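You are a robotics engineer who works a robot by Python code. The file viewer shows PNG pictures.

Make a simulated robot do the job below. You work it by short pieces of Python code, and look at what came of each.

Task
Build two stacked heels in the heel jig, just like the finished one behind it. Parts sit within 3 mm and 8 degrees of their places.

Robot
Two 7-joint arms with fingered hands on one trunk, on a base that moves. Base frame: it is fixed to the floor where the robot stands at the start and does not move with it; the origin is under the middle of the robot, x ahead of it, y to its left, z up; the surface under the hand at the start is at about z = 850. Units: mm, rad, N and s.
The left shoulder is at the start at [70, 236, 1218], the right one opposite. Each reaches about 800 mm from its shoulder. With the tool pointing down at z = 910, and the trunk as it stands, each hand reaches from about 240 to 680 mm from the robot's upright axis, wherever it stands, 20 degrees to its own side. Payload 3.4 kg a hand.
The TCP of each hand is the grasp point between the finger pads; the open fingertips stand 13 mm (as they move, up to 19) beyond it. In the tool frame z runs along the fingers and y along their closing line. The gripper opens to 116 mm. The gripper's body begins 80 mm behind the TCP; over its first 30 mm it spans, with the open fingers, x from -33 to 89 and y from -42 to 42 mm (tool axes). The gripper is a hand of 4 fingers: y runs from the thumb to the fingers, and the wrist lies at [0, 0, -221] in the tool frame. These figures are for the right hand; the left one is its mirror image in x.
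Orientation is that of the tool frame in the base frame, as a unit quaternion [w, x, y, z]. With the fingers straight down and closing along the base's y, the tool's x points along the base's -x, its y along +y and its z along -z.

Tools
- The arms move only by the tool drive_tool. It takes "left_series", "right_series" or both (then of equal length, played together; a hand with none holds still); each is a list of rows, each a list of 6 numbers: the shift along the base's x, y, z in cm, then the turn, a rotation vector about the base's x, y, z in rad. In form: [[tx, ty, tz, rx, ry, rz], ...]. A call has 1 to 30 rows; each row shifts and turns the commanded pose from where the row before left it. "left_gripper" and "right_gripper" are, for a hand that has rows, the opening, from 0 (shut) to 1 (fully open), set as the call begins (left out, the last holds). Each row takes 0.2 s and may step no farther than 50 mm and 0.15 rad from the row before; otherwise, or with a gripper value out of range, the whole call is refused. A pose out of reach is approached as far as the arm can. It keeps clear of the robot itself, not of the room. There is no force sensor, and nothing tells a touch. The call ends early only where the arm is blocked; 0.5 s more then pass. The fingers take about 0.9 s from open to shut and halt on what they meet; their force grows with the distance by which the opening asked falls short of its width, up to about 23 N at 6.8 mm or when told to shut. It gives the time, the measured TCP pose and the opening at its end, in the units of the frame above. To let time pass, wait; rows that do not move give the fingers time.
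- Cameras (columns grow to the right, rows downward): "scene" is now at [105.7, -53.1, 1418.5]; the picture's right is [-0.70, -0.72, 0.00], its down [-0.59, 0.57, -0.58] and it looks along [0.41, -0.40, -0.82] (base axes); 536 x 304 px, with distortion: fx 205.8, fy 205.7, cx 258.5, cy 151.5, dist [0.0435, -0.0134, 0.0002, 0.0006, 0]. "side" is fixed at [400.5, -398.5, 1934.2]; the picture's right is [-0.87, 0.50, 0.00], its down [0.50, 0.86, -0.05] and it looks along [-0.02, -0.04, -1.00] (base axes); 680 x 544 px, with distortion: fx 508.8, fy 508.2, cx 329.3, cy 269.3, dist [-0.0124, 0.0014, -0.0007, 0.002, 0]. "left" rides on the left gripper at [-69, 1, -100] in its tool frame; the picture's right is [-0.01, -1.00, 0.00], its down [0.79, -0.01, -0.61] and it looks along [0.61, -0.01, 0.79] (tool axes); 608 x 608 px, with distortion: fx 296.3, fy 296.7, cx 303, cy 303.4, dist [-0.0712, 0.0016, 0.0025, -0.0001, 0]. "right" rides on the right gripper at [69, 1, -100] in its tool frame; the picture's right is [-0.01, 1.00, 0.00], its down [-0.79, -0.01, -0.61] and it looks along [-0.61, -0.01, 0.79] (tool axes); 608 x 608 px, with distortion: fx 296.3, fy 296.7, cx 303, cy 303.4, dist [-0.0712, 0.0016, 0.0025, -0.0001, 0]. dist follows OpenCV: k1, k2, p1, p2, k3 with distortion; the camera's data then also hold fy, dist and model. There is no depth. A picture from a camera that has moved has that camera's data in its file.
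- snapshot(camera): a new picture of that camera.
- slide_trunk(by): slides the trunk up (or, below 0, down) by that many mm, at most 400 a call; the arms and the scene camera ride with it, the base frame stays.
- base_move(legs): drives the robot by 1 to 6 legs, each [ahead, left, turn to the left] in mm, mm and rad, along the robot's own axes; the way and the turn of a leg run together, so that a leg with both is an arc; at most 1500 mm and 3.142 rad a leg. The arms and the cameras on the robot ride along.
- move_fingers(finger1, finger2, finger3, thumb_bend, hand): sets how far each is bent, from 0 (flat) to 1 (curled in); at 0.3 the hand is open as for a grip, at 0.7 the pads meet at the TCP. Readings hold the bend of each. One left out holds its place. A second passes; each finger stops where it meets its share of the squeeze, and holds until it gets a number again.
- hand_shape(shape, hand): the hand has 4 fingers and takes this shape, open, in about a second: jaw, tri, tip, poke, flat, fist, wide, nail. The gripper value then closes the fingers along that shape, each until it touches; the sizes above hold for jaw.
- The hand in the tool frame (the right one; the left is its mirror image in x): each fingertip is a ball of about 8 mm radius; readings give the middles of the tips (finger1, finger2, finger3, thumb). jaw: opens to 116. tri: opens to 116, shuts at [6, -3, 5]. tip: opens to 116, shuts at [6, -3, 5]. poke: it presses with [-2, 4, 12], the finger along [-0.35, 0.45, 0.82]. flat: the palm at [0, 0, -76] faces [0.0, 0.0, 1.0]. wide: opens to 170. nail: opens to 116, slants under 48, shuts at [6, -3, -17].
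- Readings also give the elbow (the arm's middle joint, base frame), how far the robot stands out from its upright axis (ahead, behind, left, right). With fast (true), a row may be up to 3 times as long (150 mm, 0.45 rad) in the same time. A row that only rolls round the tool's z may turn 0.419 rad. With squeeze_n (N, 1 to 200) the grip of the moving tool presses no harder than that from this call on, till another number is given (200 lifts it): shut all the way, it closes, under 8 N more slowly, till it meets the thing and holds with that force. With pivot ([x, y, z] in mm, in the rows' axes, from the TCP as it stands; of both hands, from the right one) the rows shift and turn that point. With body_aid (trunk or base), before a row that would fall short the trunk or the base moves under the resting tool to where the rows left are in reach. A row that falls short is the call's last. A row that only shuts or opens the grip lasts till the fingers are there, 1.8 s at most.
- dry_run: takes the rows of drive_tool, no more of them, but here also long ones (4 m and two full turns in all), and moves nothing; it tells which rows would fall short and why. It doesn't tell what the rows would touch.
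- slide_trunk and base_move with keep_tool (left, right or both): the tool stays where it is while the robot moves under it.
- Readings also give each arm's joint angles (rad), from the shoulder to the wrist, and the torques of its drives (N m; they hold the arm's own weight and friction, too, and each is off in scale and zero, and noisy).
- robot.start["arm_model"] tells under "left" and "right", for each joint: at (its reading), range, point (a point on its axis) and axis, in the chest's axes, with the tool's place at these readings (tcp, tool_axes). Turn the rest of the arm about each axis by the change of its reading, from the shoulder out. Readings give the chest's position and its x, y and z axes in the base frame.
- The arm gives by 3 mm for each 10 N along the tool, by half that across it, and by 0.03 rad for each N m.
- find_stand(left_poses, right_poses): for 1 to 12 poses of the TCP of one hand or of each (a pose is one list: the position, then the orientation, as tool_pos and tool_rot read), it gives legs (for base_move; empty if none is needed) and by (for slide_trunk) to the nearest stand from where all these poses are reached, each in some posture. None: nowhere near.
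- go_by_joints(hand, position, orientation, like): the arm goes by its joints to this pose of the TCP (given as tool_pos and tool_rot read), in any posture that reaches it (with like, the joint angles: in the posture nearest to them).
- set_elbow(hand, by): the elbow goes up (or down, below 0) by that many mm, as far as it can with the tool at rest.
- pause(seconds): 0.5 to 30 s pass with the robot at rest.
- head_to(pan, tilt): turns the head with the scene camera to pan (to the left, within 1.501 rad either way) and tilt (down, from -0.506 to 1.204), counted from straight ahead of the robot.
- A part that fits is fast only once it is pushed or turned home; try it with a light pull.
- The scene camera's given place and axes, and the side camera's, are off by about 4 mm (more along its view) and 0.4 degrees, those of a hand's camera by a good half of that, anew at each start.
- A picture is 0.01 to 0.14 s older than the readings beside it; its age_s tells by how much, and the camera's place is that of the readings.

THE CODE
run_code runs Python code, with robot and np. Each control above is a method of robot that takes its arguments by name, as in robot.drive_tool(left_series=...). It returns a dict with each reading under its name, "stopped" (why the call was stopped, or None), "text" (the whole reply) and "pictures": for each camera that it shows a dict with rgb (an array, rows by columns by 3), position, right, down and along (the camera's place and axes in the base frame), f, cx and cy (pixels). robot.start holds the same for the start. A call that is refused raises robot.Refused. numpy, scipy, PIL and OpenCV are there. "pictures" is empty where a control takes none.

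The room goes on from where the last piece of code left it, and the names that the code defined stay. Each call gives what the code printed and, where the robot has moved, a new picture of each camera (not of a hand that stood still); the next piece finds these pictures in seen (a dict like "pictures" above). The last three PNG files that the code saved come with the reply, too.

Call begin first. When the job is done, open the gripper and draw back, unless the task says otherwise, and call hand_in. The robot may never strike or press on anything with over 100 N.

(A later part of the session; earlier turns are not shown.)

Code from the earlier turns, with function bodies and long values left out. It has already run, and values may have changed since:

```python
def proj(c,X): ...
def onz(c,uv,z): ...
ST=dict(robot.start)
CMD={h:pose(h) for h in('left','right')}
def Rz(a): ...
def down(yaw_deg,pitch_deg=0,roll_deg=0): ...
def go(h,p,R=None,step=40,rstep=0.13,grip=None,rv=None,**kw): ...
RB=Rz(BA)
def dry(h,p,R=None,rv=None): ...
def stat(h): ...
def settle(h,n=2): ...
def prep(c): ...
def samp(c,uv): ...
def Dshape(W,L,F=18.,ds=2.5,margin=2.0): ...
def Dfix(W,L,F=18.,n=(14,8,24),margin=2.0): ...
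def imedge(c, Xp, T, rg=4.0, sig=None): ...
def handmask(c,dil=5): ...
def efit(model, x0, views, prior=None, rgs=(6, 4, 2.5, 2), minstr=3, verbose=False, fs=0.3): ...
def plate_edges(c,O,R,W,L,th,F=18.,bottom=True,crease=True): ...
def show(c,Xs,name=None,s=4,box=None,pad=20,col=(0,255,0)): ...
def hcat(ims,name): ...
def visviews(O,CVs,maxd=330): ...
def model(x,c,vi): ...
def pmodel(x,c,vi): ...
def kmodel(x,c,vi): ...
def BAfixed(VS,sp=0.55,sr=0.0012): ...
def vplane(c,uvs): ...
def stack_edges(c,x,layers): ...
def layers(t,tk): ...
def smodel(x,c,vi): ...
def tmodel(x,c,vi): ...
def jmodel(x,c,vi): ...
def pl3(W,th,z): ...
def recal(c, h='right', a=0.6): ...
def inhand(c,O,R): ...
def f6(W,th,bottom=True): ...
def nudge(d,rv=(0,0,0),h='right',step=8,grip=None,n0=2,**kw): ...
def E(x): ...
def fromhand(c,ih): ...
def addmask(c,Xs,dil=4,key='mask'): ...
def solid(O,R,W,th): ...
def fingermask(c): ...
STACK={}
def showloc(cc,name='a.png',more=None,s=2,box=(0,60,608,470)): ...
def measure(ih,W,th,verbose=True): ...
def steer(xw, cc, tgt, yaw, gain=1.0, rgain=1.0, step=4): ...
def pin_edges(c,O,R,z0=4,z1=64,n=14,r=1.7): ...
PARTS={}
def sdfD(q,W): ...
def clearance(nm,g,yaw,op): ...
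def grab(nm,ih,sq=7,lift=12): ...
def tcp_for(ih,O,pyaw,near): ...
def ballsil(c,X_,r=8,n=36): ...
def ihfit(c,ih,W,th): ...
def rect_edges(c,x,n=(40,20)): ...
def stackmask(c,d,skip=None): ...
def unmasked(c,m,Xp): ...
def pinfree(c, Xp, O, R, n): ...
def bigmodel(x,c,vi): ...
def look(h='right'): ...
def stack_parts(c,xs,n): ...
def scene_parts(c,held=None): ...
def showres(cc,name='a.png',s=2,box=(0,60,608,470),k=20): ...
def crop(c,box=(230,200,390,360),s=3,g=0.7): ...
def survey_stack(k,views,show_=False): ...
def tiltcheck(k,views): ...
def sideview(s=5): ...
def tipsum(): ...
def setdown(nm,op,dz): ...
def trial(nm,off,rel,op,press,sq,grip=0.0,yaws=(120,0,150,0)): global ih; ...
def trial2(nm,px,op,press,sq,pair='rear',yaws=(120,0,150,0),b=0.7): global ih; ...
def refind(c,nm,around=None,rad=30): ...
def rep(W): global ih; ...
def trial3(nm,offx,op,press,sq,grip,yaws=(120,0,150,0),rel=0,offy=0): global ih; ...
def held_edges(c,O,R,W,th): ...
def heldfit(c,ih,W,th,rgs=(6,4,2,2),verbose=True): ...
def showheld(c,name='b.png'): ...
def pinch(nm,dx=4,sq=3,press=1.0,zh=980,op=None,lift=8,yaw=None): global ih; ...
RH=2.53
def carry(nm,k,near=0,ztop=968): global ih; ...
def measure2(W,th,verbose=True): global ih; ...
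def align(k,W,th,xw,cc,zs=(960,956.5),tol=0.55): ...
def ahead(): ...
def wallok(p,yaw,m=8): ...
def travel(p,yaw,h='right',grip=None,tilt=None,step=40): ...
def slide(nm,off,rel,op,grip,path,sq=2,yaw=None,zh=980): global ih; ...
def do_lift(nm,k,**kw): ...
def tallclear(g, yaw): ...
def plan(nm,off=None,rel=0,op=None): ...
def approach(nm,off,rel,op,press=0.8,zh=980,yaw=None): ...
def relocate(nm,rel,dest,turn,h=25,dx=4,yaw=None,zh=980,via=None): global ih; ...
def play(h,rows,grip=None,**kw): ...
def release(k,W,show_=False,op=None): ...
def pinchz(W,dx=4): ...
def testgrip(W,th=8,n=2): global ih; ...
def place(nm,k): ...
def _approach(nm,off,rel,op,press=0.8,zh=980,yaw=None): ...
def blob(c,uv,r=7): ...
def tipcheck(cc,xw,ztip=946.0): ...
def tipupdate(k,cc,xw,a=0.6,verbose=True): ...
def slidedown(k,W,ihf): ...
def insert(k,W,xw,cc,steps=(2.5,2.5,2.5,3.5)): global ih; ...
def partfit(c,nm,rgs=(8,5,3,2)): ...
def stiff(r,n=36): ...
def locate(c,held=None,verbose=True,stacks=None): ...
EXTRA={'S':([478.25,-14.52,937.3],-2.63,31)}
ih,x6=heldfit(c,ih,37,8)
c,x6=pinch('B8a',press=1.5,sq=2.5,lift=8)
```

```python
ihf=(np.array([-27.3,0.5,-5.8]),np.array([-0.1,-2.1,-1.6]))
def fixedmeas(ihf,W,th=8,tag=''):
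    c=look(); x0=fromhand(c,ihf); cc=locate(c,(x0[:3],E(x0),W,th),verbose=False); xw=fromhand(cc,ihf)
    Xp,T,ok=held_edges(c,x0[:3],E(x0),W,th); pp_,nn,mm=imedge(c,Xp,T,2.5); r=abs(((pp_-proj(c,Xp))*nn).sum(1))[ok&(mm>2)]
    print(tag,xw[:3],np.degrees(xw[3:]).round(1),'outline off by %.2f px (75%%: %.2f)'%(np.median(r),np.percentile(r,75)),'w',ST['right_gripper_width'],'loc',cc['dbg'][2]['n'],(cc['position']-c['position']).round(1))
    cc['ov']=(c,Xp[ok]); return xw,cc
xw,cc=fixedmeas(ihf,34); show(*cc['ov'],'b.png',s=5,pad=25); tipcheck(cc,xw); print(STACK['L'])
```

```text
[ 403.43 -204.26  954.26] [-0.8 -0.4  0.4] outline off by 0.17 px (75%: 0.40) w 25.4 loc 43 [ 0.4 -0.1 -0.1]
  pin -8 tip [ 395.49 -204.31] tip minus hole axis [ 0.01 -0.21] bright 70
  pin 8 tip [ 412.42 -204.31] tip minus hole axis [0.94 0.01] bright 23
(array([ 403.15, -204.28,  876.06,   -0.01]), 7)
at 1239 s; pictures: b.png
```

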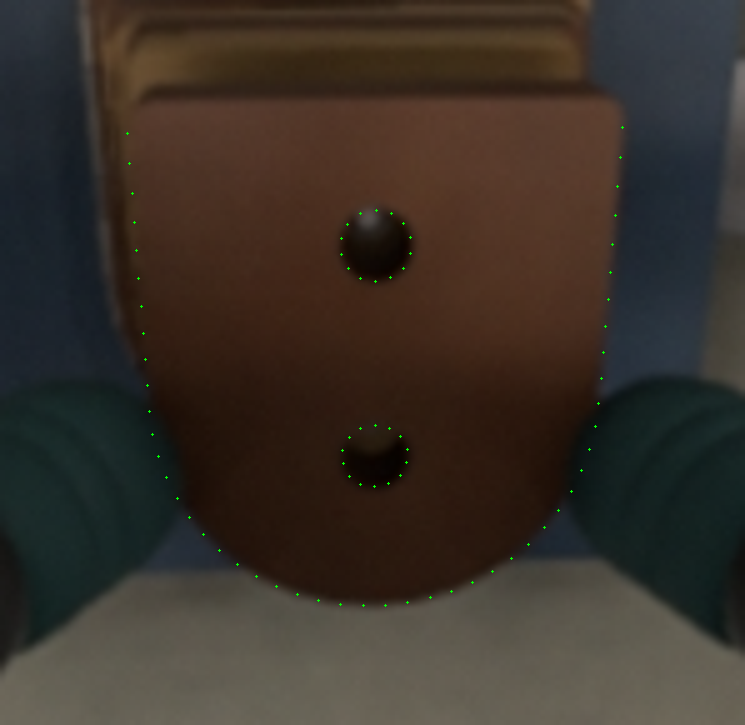

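```python
xs=STACK['L'][0]; ims=[]
for d in(2.5,2.5,3):
    e=xs[:2]-xw[:2]; nudge([0.4*e[0],0.4*e[1],-d],step=2); xw,cc=fixedmeas(ihf,34); ims.append(show(*cc['ov'],s=3,pad=8))
hcat(ims,'a.png')
ih=ihf; xw,cc=slidedown('L',34,ihf); x=release('L',34,True)
```

```text
[ 403.08 -204.22  951.65] [-0.8 -0.3  0.4] outline off by 0.14 px (75%: 0.28) w 25.4 loc 42 [ 0.   0.6 -1.2]
 [ 402.8  -204.37  949.14] [-0.8 -0.3  0.4] outline off by 0.25 px (75%: 0.47) w 25.4 loc 45 [ 0.4 -0.4 -0.4]
 [ 402.96 -203.89  946.1 ] [-0.8 -0.3  0.4] outline off by 0.37 px (75%: 0.97) w 25.4 loc 49 [ 0.4 -0.6 -0.3]
  slide [ 402.94 -203.88  946.12] [-0.8 -0.3  0.4] outline off by 0.4 px w 25.4
  slide [ 403.36 -204.47  942.75] [-0.8 -0.3  0.4] outline off by 0.8 px w 25.6
  slide [ 404.22 -203.77  938.17] [-0.8 -0.4  0.5] outline off by 0.7 px w 25.6
stack L 8 base [ 403.02 -205.23] -3.25 moved [-0.13 -0.95] | top layer [-0.38  0.5 ] dz -0.95 yaw 1.07 inl 0.81
stack now [ 403.02 -205.23] -1.16
at 1252 s; pictures: scene, right, side, a.png, b.png
```

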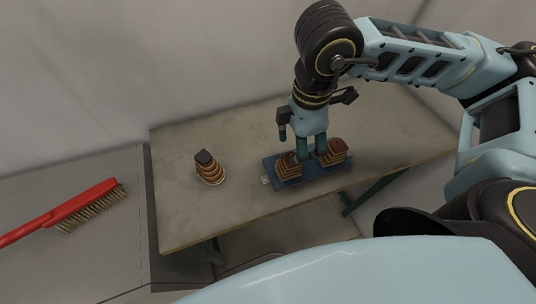

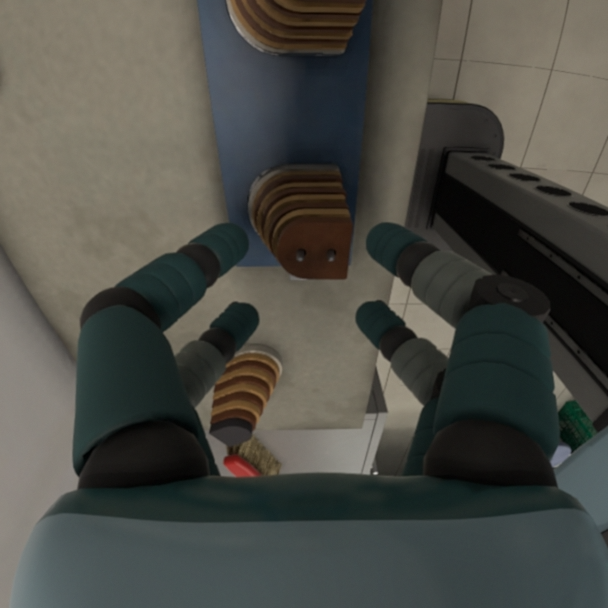

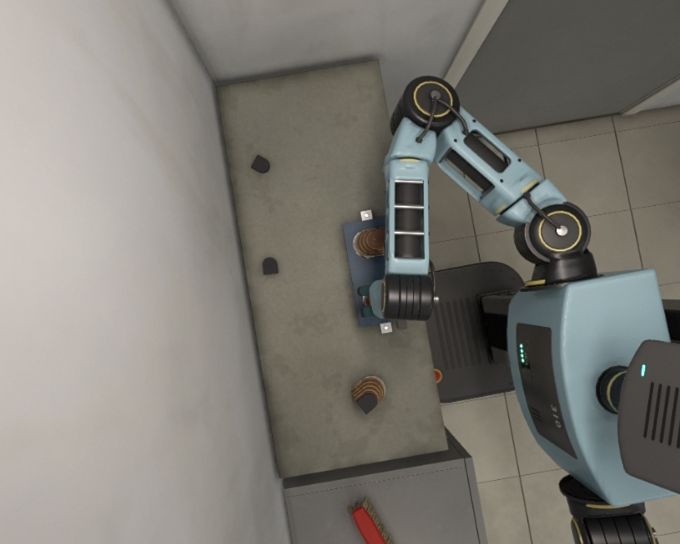

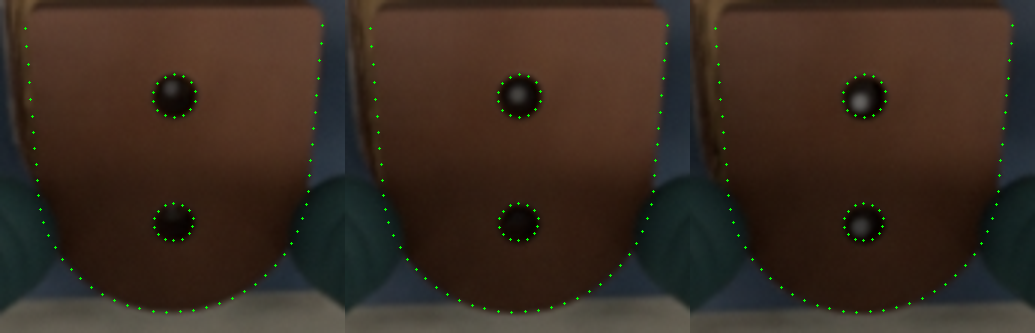

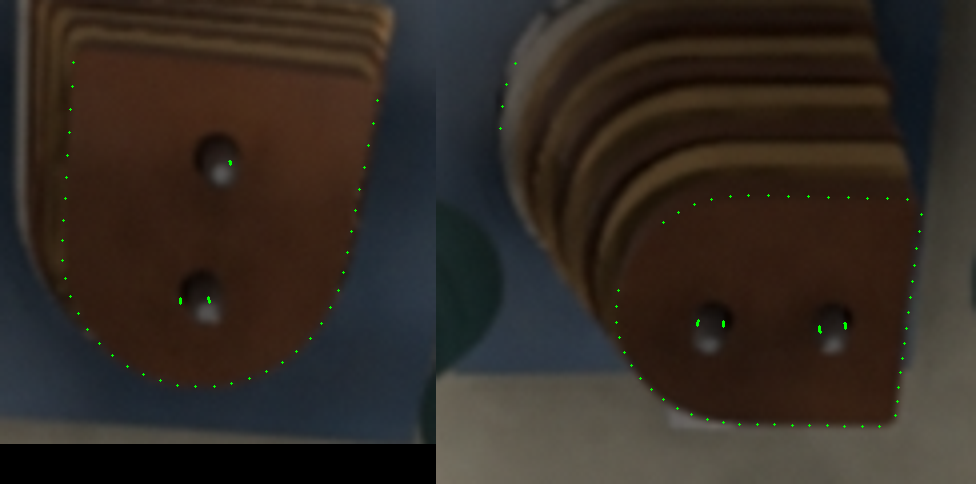

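```python
import inspect
print(PARTS, STACK, EXTRA.keys())
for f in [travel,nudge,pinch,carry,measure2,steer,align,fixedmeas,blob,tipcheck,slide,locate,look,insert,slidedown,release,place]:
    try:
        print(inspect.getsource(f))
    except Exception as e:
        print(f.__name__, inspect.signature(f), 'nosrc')
stat()
```

```text
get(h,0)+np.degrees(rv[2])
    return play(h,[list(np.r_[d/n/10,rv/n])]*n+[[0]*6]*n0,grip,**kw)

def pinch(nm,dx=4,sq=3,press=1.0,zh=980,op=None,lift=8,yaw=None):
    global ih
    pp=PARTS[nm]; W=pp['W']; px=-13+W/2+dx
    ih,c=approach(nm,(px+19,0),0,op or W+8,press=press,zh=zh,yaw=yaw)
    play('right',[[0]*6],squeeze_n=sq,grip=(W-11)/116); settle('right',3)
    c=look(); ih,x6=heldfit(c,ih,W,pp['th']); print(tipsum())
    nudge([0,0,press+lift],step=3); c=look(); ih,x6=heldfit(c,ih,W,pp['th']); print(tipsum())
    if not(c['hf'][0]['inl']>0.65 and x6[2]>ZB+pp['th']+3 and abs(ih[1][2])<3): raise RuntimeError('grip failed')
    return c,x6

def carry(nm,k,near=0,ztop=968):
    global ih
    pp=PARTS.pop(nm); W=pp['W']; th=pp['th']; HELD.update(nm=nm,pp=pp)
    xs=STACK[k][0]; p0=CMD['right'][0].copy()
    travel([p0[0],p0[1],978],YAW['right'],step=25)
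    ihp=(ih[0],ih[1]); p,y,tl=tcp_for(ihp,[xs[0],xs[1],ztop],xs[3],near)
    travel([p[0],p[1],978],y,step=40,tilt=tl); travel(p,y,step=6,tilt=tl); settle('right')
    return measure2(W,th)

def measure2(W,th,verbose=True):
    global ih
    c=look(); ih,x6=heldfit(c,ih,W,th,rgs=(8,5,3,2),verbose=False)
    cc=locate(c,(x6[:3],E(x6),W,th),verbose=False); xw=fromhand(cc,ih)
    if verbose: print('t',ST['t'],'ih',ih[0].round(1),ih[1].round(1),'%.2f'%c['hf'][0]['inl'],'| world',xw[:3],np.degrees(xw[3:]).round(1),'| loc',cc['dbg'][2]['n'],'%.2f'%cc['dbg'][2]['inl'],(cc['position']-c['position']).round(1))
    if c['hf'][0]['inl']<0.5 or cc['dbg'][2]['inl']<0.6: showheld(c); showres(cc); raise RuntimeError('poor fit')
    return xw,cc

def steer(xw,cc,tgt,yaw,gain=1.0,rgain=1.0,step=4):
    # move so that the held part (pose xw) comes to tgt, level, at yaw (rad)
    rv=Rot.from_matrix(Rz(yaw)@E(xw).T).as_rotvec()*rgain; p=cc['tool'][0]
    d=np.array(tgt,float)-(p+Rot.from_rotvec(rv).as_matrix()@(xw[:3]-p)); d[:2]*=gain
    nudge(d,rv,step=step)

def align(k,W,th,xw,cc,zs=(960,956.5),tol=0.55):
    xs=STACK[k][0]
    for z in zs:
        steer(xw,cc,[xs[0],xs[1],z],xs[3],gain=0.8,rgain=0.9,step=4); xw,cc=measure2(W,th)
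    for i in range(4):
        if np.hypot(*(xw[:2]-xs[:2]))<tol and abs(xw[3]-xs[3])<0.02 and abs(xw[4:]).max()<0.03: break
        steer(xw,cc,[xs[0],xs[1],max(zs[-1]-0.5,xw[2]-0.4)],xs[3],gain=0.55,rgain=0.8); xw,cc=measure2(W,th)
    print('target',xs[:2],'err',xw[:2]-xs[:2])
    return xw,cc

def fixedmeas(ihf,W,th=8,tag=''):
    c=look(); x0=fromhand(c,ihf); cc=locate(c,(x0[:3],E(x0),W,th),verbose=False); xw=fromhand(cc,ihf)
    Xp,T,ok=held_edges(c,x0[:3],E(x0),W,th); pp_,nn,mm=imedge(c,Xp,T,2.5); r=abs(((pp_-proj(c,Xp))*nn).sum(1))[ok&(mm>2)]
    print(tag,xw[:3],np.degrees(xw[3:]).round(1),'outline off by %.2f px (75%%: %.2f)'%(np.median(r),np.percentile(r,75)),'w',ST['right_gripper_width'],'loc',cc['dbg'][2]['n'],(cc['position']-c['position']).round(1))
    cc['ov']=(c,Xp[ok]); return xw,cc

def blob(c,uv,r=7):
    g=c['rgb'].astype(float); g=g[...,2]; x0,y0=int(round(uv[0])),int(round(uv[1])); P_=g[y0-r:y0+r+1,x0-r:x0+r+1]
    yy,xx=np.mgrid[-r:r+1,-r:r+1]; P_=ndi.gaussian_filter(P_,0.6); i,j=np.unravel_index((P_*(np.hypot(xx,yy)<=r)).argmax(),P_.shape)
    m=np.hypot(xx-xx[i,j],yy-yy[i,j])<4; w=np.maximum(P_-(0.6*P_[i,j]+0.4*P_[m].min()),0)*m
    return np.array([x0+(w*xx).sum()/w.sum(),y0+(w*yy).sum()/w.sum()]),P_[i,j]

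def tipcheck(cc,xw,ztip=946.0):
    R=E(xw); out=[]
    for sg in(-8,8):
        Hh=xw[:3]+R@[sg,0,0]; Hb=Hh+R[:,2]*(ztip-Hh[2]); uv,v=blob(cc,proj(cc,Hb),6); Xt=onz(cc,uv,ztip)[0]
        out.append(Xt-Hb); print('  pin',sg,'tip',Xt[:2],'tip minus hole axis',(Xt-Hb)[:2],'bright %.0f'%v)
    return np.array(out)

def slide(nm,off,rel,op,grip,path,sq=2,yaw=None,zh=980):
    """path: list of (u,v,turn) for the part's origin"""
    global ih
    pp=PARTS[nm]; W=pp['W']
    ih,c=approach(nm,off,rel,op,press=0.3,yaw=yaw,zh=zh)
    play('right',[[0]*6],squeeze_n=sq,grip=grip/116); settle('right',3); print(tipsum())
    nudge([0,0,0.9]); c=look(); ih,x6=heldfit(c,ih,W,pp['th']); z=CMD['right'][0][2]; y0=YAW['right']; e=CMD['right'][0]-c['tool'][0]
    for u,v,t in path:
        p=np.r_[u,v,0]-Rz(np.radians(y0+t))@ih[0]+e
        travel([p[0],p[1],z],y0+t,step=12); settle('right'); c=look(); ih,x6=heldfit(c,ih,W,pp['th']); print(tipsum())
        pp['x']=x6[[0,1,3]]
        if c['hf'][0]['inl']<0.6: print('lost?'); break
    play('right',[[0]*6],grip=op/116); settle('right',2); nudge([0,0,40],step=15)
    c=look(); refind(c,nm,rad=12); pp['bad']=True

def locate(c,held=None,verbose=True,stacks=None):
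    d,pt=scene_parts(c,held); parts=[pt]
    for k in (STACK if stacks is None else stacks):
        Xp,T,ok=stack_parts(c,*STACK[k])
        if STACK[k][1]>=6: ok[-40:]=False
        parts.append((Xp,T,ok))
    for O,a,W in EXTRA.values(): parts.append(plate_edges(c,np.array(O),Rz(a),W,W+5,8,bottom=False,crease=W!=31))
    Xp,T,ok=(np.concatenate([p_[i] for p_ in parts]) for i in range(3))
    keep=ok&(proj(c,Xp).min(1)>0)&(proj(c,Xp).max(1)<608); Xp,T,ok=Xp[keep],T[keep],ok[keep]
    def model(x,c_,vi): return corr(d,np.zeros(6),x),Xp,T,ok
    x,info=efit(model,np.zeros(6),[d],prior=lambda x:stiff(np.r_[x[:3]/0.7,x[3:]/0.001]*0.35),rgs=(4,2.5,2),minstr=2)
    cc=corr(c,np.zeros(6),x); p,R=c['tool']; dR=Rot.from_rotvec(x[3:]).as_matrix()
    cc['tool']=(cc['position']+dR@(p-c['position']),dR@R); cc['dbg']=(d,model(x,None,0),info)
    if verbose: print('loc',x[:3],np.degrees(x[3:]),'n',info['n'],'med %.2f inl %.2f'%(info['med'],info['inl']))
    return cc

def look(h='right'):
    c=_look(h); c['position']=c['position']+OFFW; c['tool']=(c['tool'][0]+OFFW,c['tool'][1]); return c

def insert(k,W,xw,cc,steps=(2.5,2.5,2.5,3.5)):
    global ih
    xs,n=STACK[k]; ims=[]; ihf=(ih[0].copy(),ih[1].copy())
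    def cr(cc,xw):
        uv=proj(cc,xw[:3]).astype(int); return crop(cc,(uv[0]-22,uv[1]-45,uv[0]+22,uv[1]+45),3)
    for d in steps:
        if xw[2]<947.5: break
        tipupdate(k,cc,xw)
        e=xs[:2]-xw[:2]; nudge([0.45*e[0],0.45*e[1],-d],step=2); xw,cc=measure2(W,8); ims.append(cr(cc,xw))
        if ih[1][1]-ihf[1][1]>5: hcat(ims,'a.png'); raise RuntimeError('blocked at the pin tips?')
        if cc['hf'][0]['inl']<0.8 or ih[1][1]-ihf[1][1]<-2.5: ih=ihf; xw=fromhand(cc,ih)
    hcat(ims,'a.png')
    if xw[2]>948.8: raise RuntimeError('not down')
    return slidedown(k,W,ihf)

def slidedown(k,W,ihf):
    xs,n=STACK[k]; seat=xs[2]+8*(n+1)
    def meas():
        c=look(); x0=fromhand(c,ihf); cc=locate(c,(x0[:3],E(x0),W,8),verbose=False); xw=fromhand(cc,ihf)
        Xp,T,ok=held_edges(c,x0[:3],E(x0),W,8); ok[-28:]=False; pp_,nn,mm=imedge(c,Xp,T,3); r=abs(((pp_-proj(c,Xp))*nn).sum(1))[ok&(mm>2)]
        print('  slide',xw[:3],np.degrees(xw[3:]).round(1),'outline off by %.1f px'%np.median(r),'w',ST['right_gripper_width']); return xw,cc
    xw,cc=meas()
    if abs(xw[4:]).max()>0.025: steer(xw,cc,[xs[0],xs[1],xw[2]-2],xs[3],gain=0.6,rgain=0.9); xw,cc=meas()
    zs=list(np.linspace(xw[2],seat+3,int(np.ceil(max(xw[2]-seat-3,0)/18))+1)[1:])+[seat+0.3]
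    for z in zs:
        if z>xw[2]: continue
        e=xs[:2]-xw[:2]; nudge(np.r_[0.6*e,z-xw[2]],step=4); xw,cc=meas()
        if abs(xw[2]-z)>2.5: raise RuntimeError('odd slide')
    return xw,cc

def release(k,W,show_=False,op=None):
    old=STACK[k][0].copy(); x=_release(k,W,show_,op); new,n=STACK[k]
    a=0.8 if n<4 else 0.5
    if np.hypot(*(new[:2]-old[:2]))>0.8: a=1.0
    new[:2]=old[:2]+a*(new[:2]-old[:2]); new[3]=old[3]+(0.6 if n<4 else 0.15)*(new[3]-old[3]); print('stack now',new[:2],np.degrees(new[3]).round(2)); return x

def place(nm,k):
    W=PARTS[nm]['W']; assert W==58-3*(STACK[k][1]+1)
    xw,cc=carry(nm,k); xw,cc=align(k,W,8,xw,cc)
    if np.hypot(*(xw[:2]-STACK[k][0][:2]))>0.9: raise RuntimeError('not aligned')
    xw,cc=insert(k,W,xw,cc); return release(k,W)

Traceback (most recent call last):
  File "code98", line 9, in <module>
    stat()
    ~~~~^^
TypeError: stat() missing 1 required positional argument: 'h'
at 1252 s; pictures: none, as the robot has not moved
```

```python
from PIL import Image
c=look(); Image.fromarray(c['rgb']).resize((1216,1216),Image.LANCZOS).save('a.png')
```

```text
at 1252 s; pictures: a.png
```

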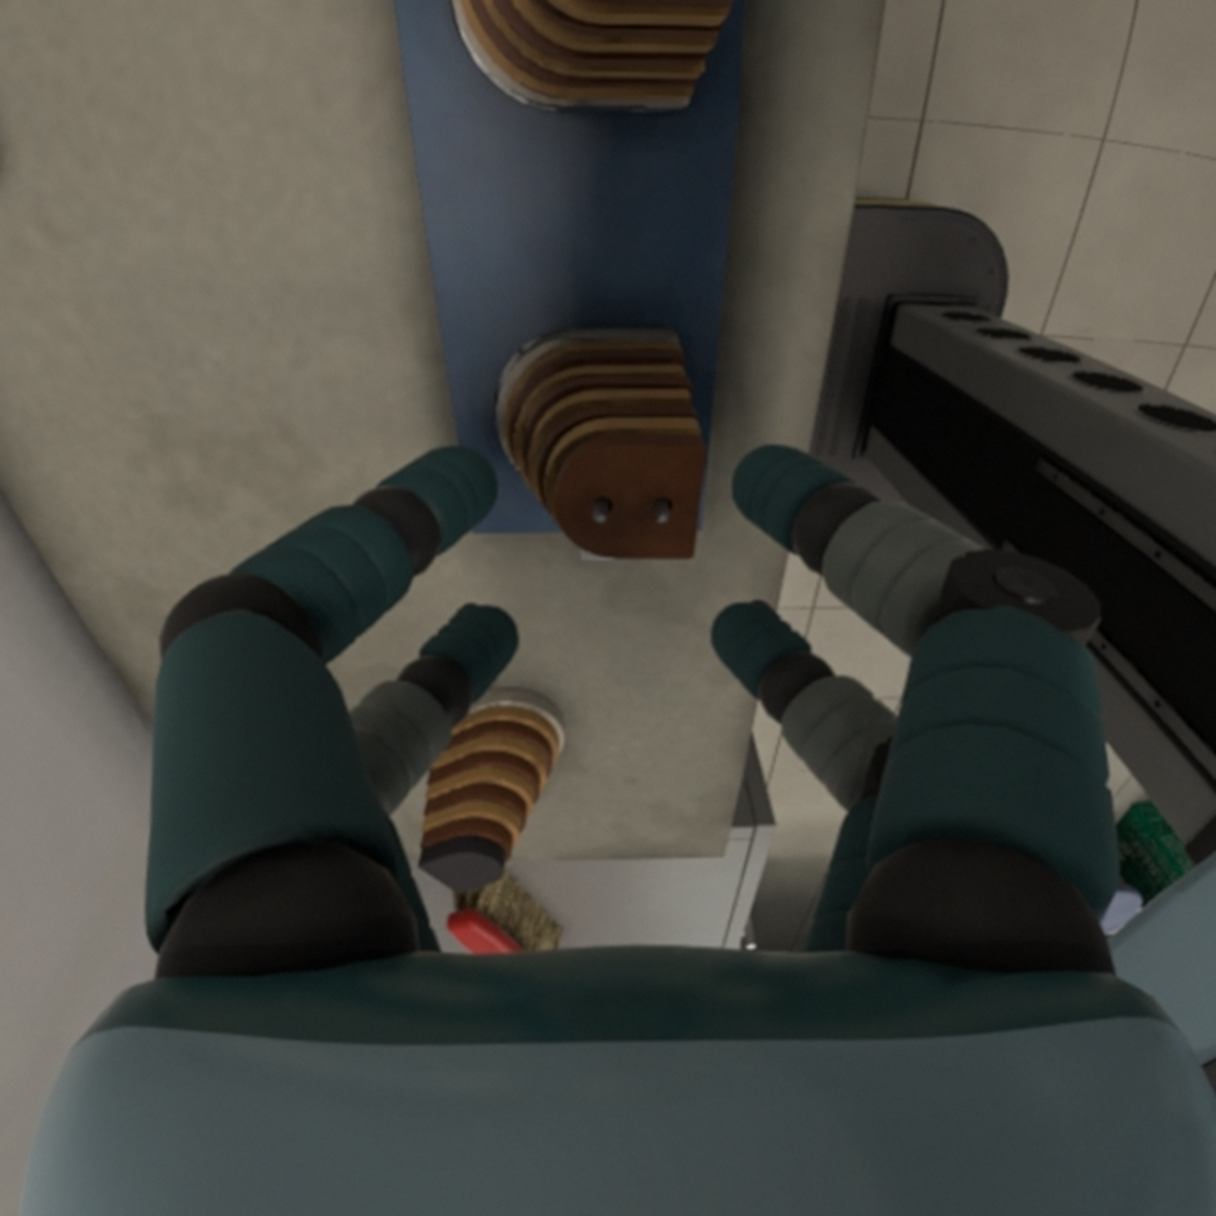

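```python
print(RH)
cL90=c
cc=locate(c); 
def fitlift(c,x0,W=34,z=940.06):
    def m(x,c_,vi):
        Xp,T,ok=plate_edges(c_,np.r_[x[:2],z],Rz(x[2]),W,W+5,8,bottom=False); return c_,Xp,T,ok
    x,info=efit(m,x0,[c],rgs=(4,2.5,2),minstr=2); print('lift',W,x[:2],np.degrees(x[2]).round(2),info['n'],'%.2f'%info['inl']); return x
xl=fitlift(cc,[402.6,-204.7,-0.01])
for sg in(-8,8):
    Hb=np.r_[xl[:2],946]+Rz(xl[2])@[sg,0,0]; uv,v=blob(cc,proj(cc,Hb),5); print(sg,onz(cc,uv,945.7)[0]-Hb,v)
uv=proj(cc,np.r_[xl[:2],942]).astype(int)
crop(cc,(uv[0]-50,uv[1]-50,uv[0]+50,uv[1]+50),10,0.55).save('a.png')
```

```text
2.53
loc [-0.29 -0.54 -0.34] [-0.02  0.    0.  ] n 70 med 0.10 inl 0.87
lift 34 [ 402.75 -205.39] -2.7 49 0.86
-8 [ 0.5  0.9 -0.3] 72.92506608554518
8 [ 0.63  1.35 -0.3 ] 69.53353522613394
at 1252 s; pictures: a.png
```

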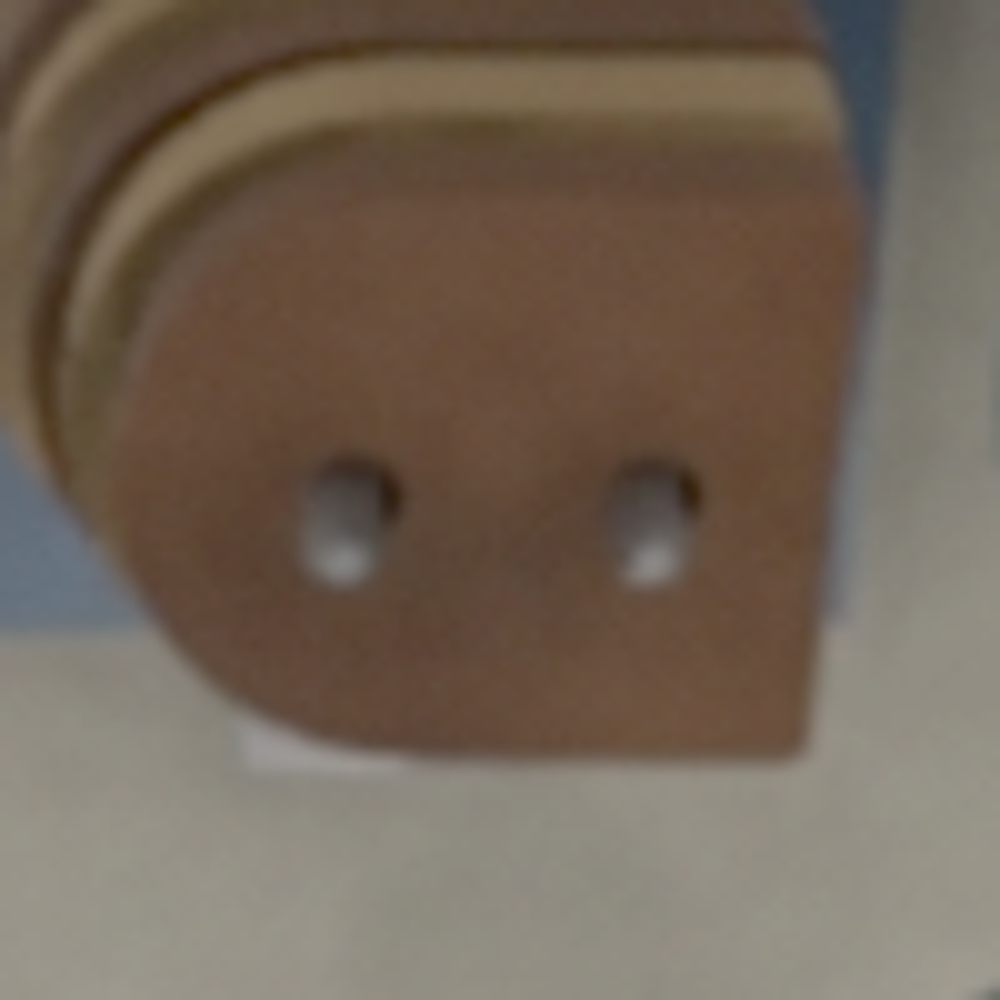

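```python
V={}
V['L90']=cL90
travel([428,-204.5,975],0); settle('right',3); V['L0']=look()
travel([428,-324.5,975],0); settle('right',3); V['R0']=look()
travel([403,-304,975],90); settle('right',3); V['R90']=look()
ims=[]
for nm,x0 in(('L0',[402.6,-205,-0.04]),('R0',[402.25,-324.5,-0.02]),('R90',[402.25,-324.5,-0.02])):
    cc=locate(V[nm]); xl=fitlift(cc,x0)
    for sg in(-8,8):
        Hb=np.r_[xl[:2],946]+Rz(xl[2])@[sg,0,0]; uv,v=blob(cc,proj(cc,Hb),5); print(sg,onz(cc,uv,945.7)[0]-Hb,v)
    uv=proj(cc,np.r_[xl[:2],942]).astype(int)
    ims.append(crop(cc,(uv[0]-50,uv[1]-55,uv[0]+50,uv[1]+55),6,0.55))
hcat(ims,'a.png')
```

```text
loc [0.56 0.09 0.1 ] [-0.   -0.02 -0.06] n 58 med 0.11 inl 0.98
lift 34 [ 402.7  -204.62] -1.87 40 0.55
-8 [ 0.96  0.24 -0.3 ] 74.94580992832395
8 [ 1.12  0.49 -0.3 ] 60.41822110075677
loc [ 0.64 -0.13 -0.56] [ 0.02 -0.01 -0.05] n 44 med 0.06 inl 0.95
lift 34 [ 402.27 -324.62] -1.83 40 0.65
-8 [ 0.91 -0.19 -0.3 ] 95.79204798316705
8 [ 0.99  0.12 -0.3 ] 60.26059943706679
loc [ 0.57 -0.81  0.24] [ 0.01 -0.   -0.09] n 76 med 0.11 inl 0.92
lift 34 [ 402.56 -324.96] -2.01 37 0.89
-8 [ 0.45  0.04 -0.3 ] 61.57870744212015
8 [ 0.39  0.48 -0.3 ] 103.41971385800423
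at 1263 s; pictures: scene, right, side, a.png
```

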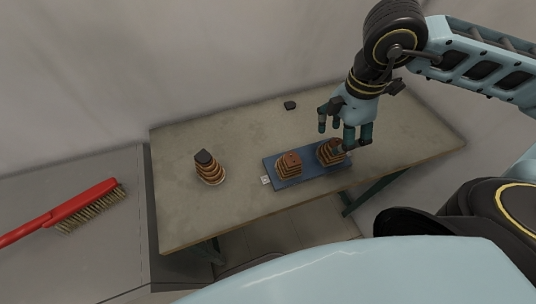

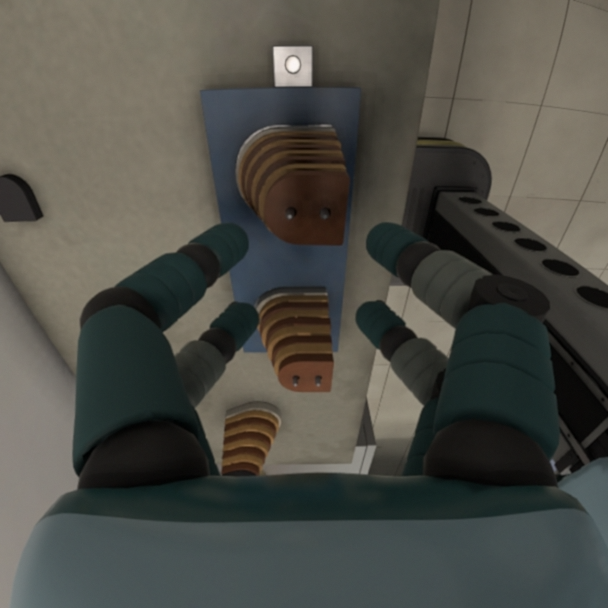

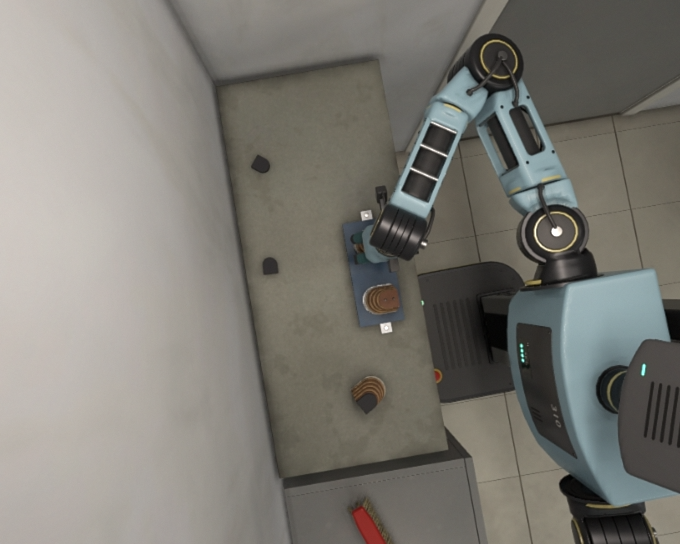

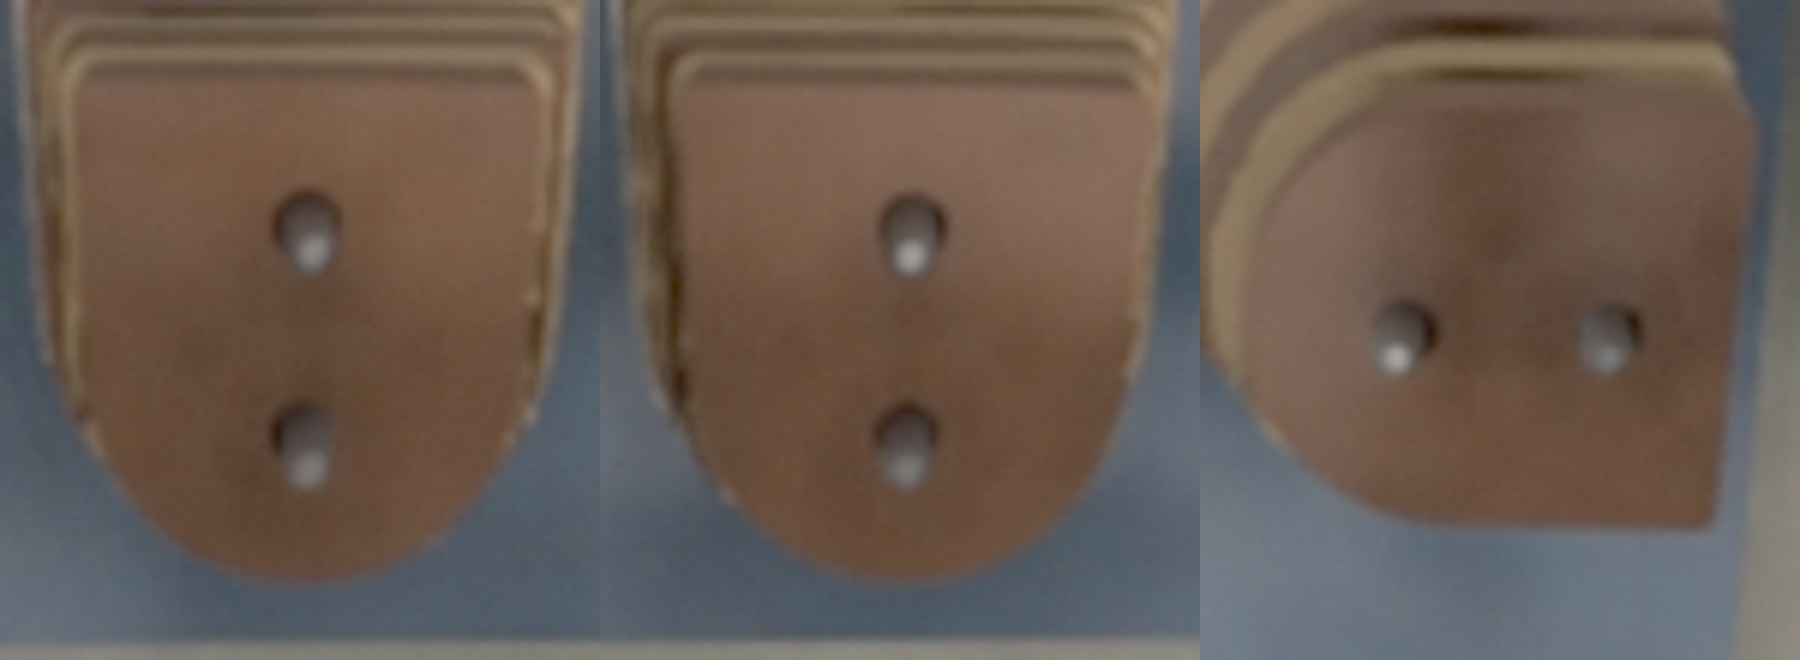

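```python
STACK['L']=(np.array([403.3,-204.3,876.06,np.radians(-0.9)]),8)
STACK['R']=(np.array([402.95,-324.55,876.06,np.radians(-0.9)]),8)
plan('Kb'); plan('Ka'); plan('Ka',(0,-19),90,44)
```

```text
Kb [ 612. -531.] yaw 142 tcp [ 592. -516.] {'Kb': 4.3} wall (np.float64(11.8), np.float64(141.2)) {}
Ka [ 630. -315.] yaw 268 tcp [ 629. -341.] {'Ka': 4.3} wall (np.float64(-10.2), np.float64(334.5)) {}
Ka [ 630. -315.] yaw -2 tcp [ 611. -315.] {'Ka': 4.0} wall (np.float64(23.2), np.float64(345.4)) {}
at 1263 s; pictures: none, as the robot has not moved
```

```python
travel([403,-304,990],90)
travel([520,-450,990],120)
c,x6=pinch('Kb',press=1.2,sq=2.5,lift=8)
print(pinchz(31)); showheld(c)
```

```text
Kb yaw 142 clear {'Kb': 4.3}
 hover [0.5  0.34] 0.0 n 40 inl 1.00
 ih [-25.93   1.19  -2.55] [-0.18  1.67  0.12] tcp z 864.3 n 33 inl 0.85
in hand [-26.04   1.29  -2.76] [ 0.11  2.22 -1.13] world [ 612.77 -531.69  860.29] [141.64   0.72  -1.12] n 51 med 0.08 inl 0.98
w 24.8 front 27.1 rear 13.0 z [4.7 4.2 4.1 4.4]
in hand [-26.16   1.19  -3.  ] [ 0.43  0.33 -1.45] world [ 612.68 -531.59  867.54] [142.07  -1.39  -1.56] n 45 med 0.08 inl 0.98
w 24.9 front 25.7 rear 13.0 z [4.1 4.2 4.1 4.4]
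-3.035385794906814
at 1274 s; pictures: scene, right, side, b.png
```

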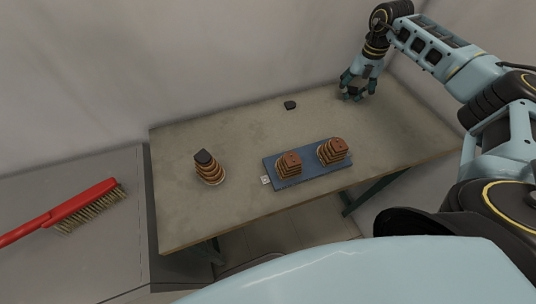

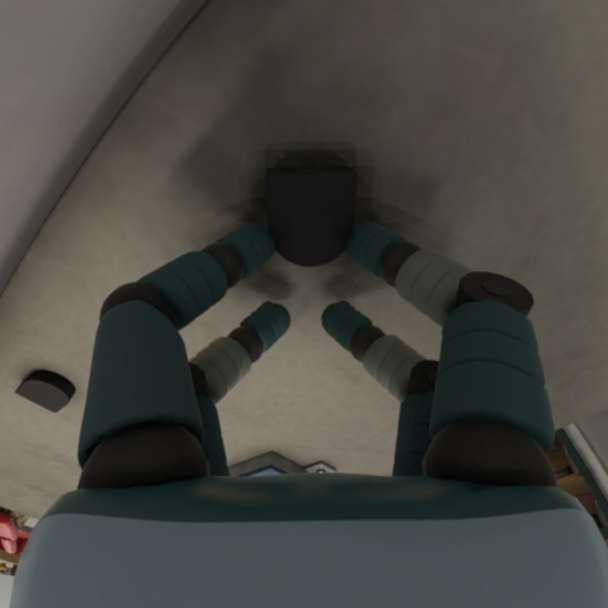

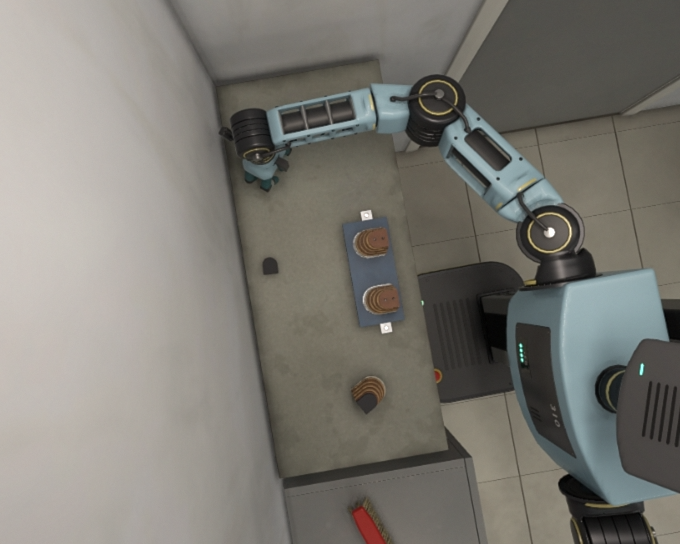

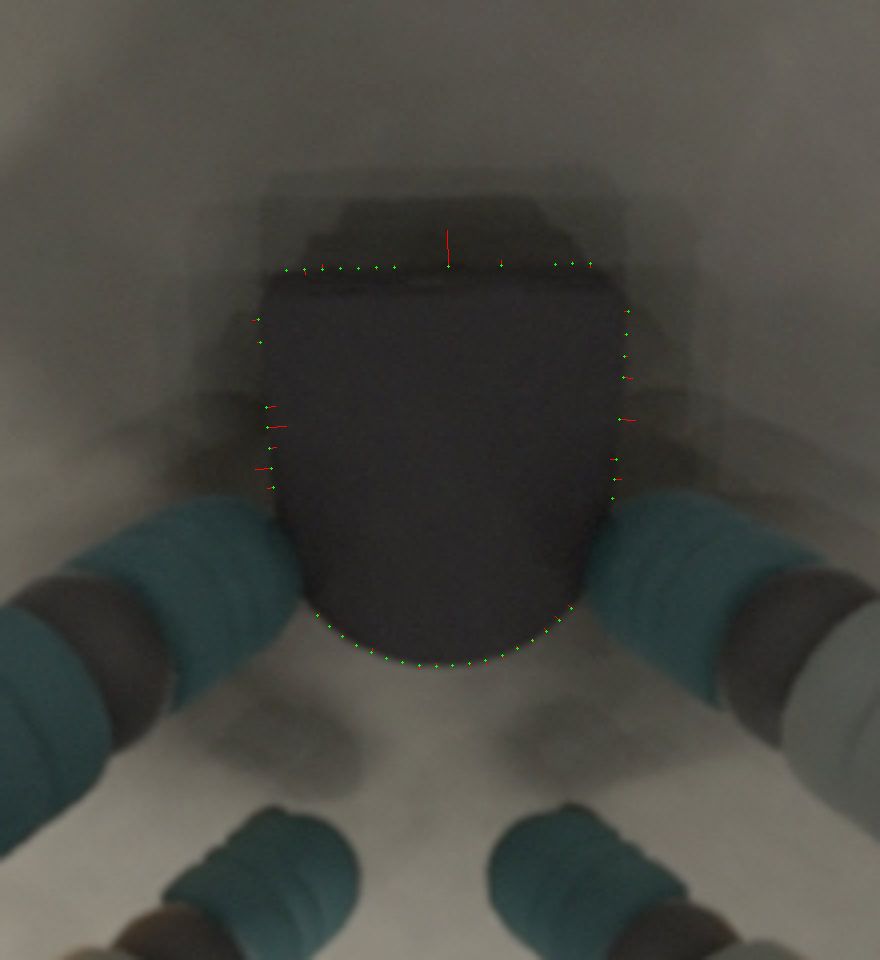

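```python
testgrip(31,9,1)
p=CMD['right'][0].copy()
travel([560,-480,900],120,step=15); settle('right'); c=look(); ih,x6=heldfit(c,ih,31,9); print(tipsum())
travel([555,-450,980],90,step=20); settle('right'); c=look(); ih,x6=heldfit(c,ih,31,9); print(tipsum())
travel([540,-400,985],0,step=20); settle('right'); c=look(); ih,x6=heldfit(c,ih,31,9); print(tipsum()); showheld(c)
PARTS_K={'Kb':PARTS.pop('Kb')}
```

```text
pinch level -3.04
in hand [-26.27   1.14  -3.05] [ 0.54 -0.4  -1.49] world [ 611.93 -530.59  867.87] [142.04  -1.76  -1.59] n 53 med 0.10 inl 0.94
pinch level -3.01
in hand [-26.06   1.07  -3.64] [ 0.4  -0.68 -1.08] world [ 571.64 -504.01  896.31] [120.35  -0.58  -1.13] n 55 med 0.08 inl 1.00
w 24.8 front 25.7 rear 13.0 z [4.1 4.2 4.1 4.4]
in hand [-26.16   1.    -4.11] [ 0.44 -2.57 -1.2 ] world [ 554.21 -477.38  975.5 ] [90.33 -2.59 -0.9 ] n 56 med 0.05 inl 1.00
w 24.8 front 25.7 rear 13.0 z [4.1 4.2 4.1 4.4]
in hand [-26.22   0.96  -4.06] [ 0.39 -2.79 -1.19] world [ 515.54 -399.88  981.78] [ 0.47 -2.67 -1.45] n 56 med 0.06 inl 1.00
w 24.8 front 25.7 rear 13.0 z [4.1 4.2 4.1 4.4]
at 1285 s; pictures: scene, right, side, b.png
```

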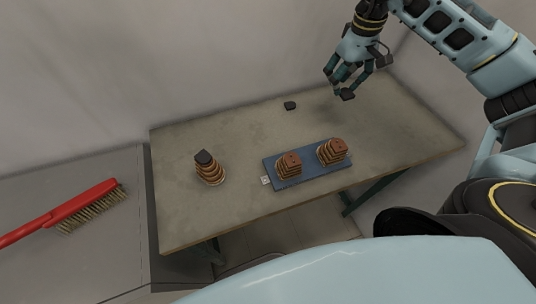

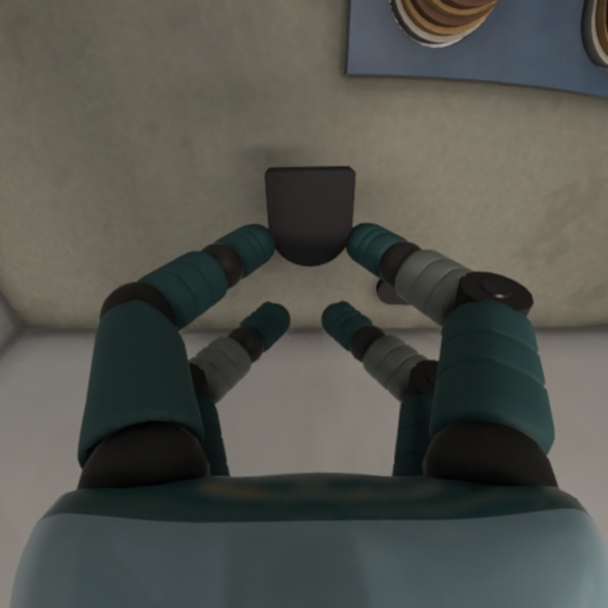

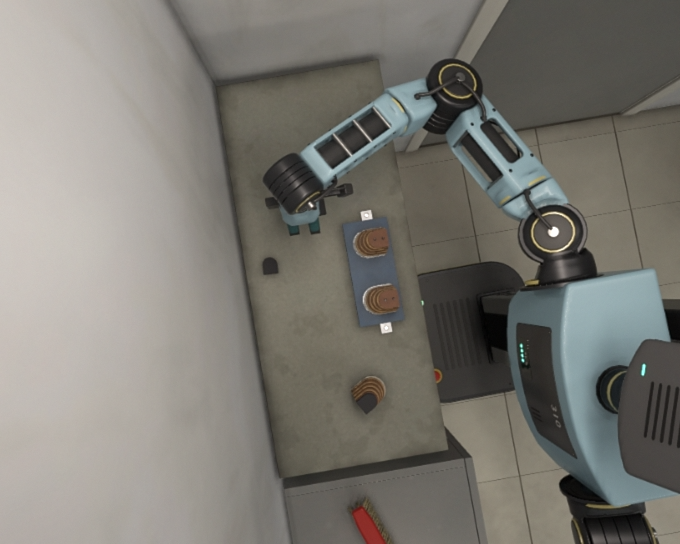

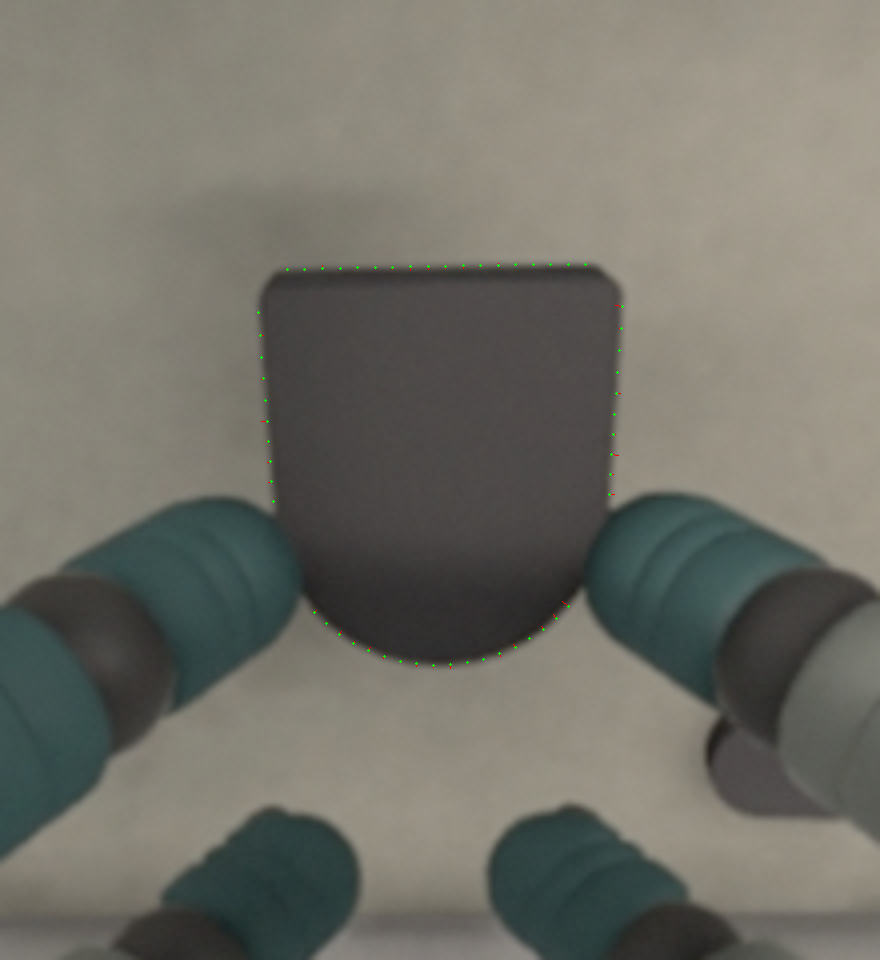

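```python
print(CMD['left'][0], np.round(CMD['left'][1],2), np.round(down(90,45),2), ST['left_gripper_width'], RB.T@np.array(ST['left_elbow']), ST['left_joints'] if 'left_joints' in ST else list(ST.keys()))
for p in([390,40,1060],[390,-50,1040],[385,-70,965],[385,-110,985]):
    print(p,dry('left',p,down(90,45)))
```

```text
[ 425.11  352.17 1102.1 ] [[-0. -1.  0.]
 [-1.  0.  0.]
 [-0. -0. -1.]] [[-0.   -1.   -0.  ]
 [-0.71  0.   -0.71]
 [ 0.71  0.   -0.71]] 115.9 [ 181.92  475.33 1188.3 ] ['stopped', 'text', 't', 'left_tool_pos', 'left_tool_rot', 'left_gripper_width', 'left_shape', 'left_bend', 'left_fingertips', 'left_joint angles', 'left_joint torques', 'left_elbow', 'right_tool_pos', 'right_tool_rot', 'right_gripper_width', 'right_shape', 'right_bend', 'right_fingertips', 'right_joint angles', 'right_joint torques', 'right_elbow', 'trunk travel left (down, up)', 'robot x, y, heading', 'stands out', 'chest position', 'chest axes', 'head pan, tilt', 'pictures', 'arm_model', "right joints allow a turn about the tool's z of", "left joints allow a turn about the tool's z of"]
[390, 40, 1060] every row is in reach
left fingertips at the last pose, as now bent (base frame): [[321.0, -67.0, 1043.0], [312.0, -92.0, 1070.0], [436.0, -138.0, 1070.0], [445.0, -112.0, 1043.0]]
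[390, -50, 1040] every row is in reach
left fingertips at the last pose, as now bent (base frame): [[290.0, -151.0, 1022.0], [281.0, -176.0, 1049.0], [404.0, -222.0, 1049.0], [414.0, -197.0, 1022.0]]
[385, -70, 965] every row is in reach
left fingertips at the last pose, as now bent (base frame): [[278.0, -168.0, 948.0], [269.0, -193.0, 975.0], [393.0, -239.0, 975.0], [402.0, -214.0, 948.0]]
[385, -110, 985] every row is in reach
left fingertips at the last pose, as now bent (base frame): [[264.0, -206.0, 968.0], [255.0, -231.0, 995.0], [379.0, -277.0, 995.0], [388.0, -251.0, 968.0]]
at 1285 s; pictures: scene, side
```

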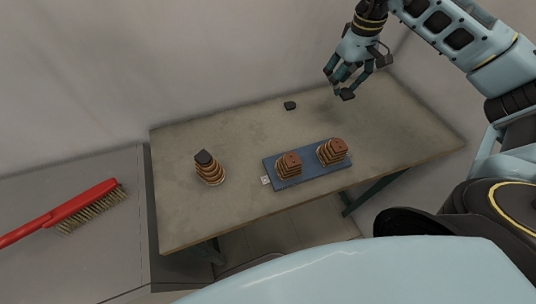

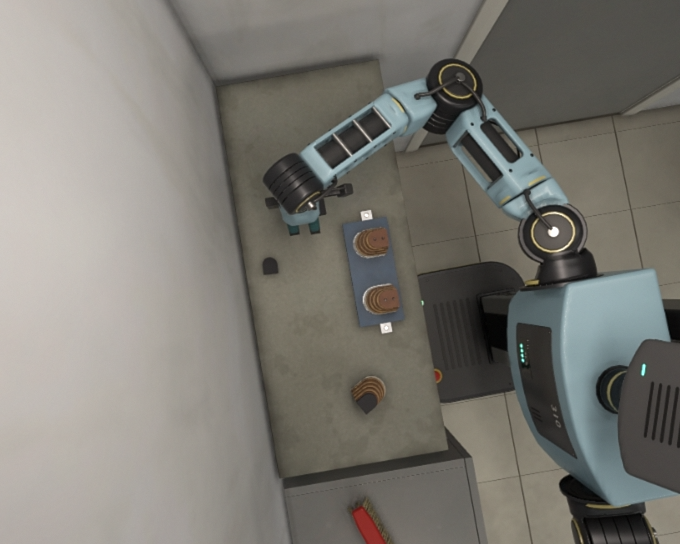

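```python
go('left',[390,100,1080],down(90,45),step=30,grip=0.6); print(RB.T@np.array(ST['left_elbow']))
go('left',[385,-60,1020],down(90,45),step=30); print(RB.T@np.array(ST['left_elbow']))
go('left',[385,-70,970],down(90,45),step=15); settle('left',3); print(RB.T@np.array(ST['left_elbow']))
cl=look('left'); print(cl['position'],cl['along'])
Image.fromarray(cl['rgb']).resize((1216,1216),Image.LANCZOS).save('a.png')
```

```text
[ 187.85  476.89 1164.7 ]
[ 318.87  375.61 1276.9 ]
[ 340.83  344.4  1288.8 ]
[383.44  47.8  991.13] [ 0.01 -0.99 -0.12]
at 1291 s; pictures: scene, left, side, a.png
```

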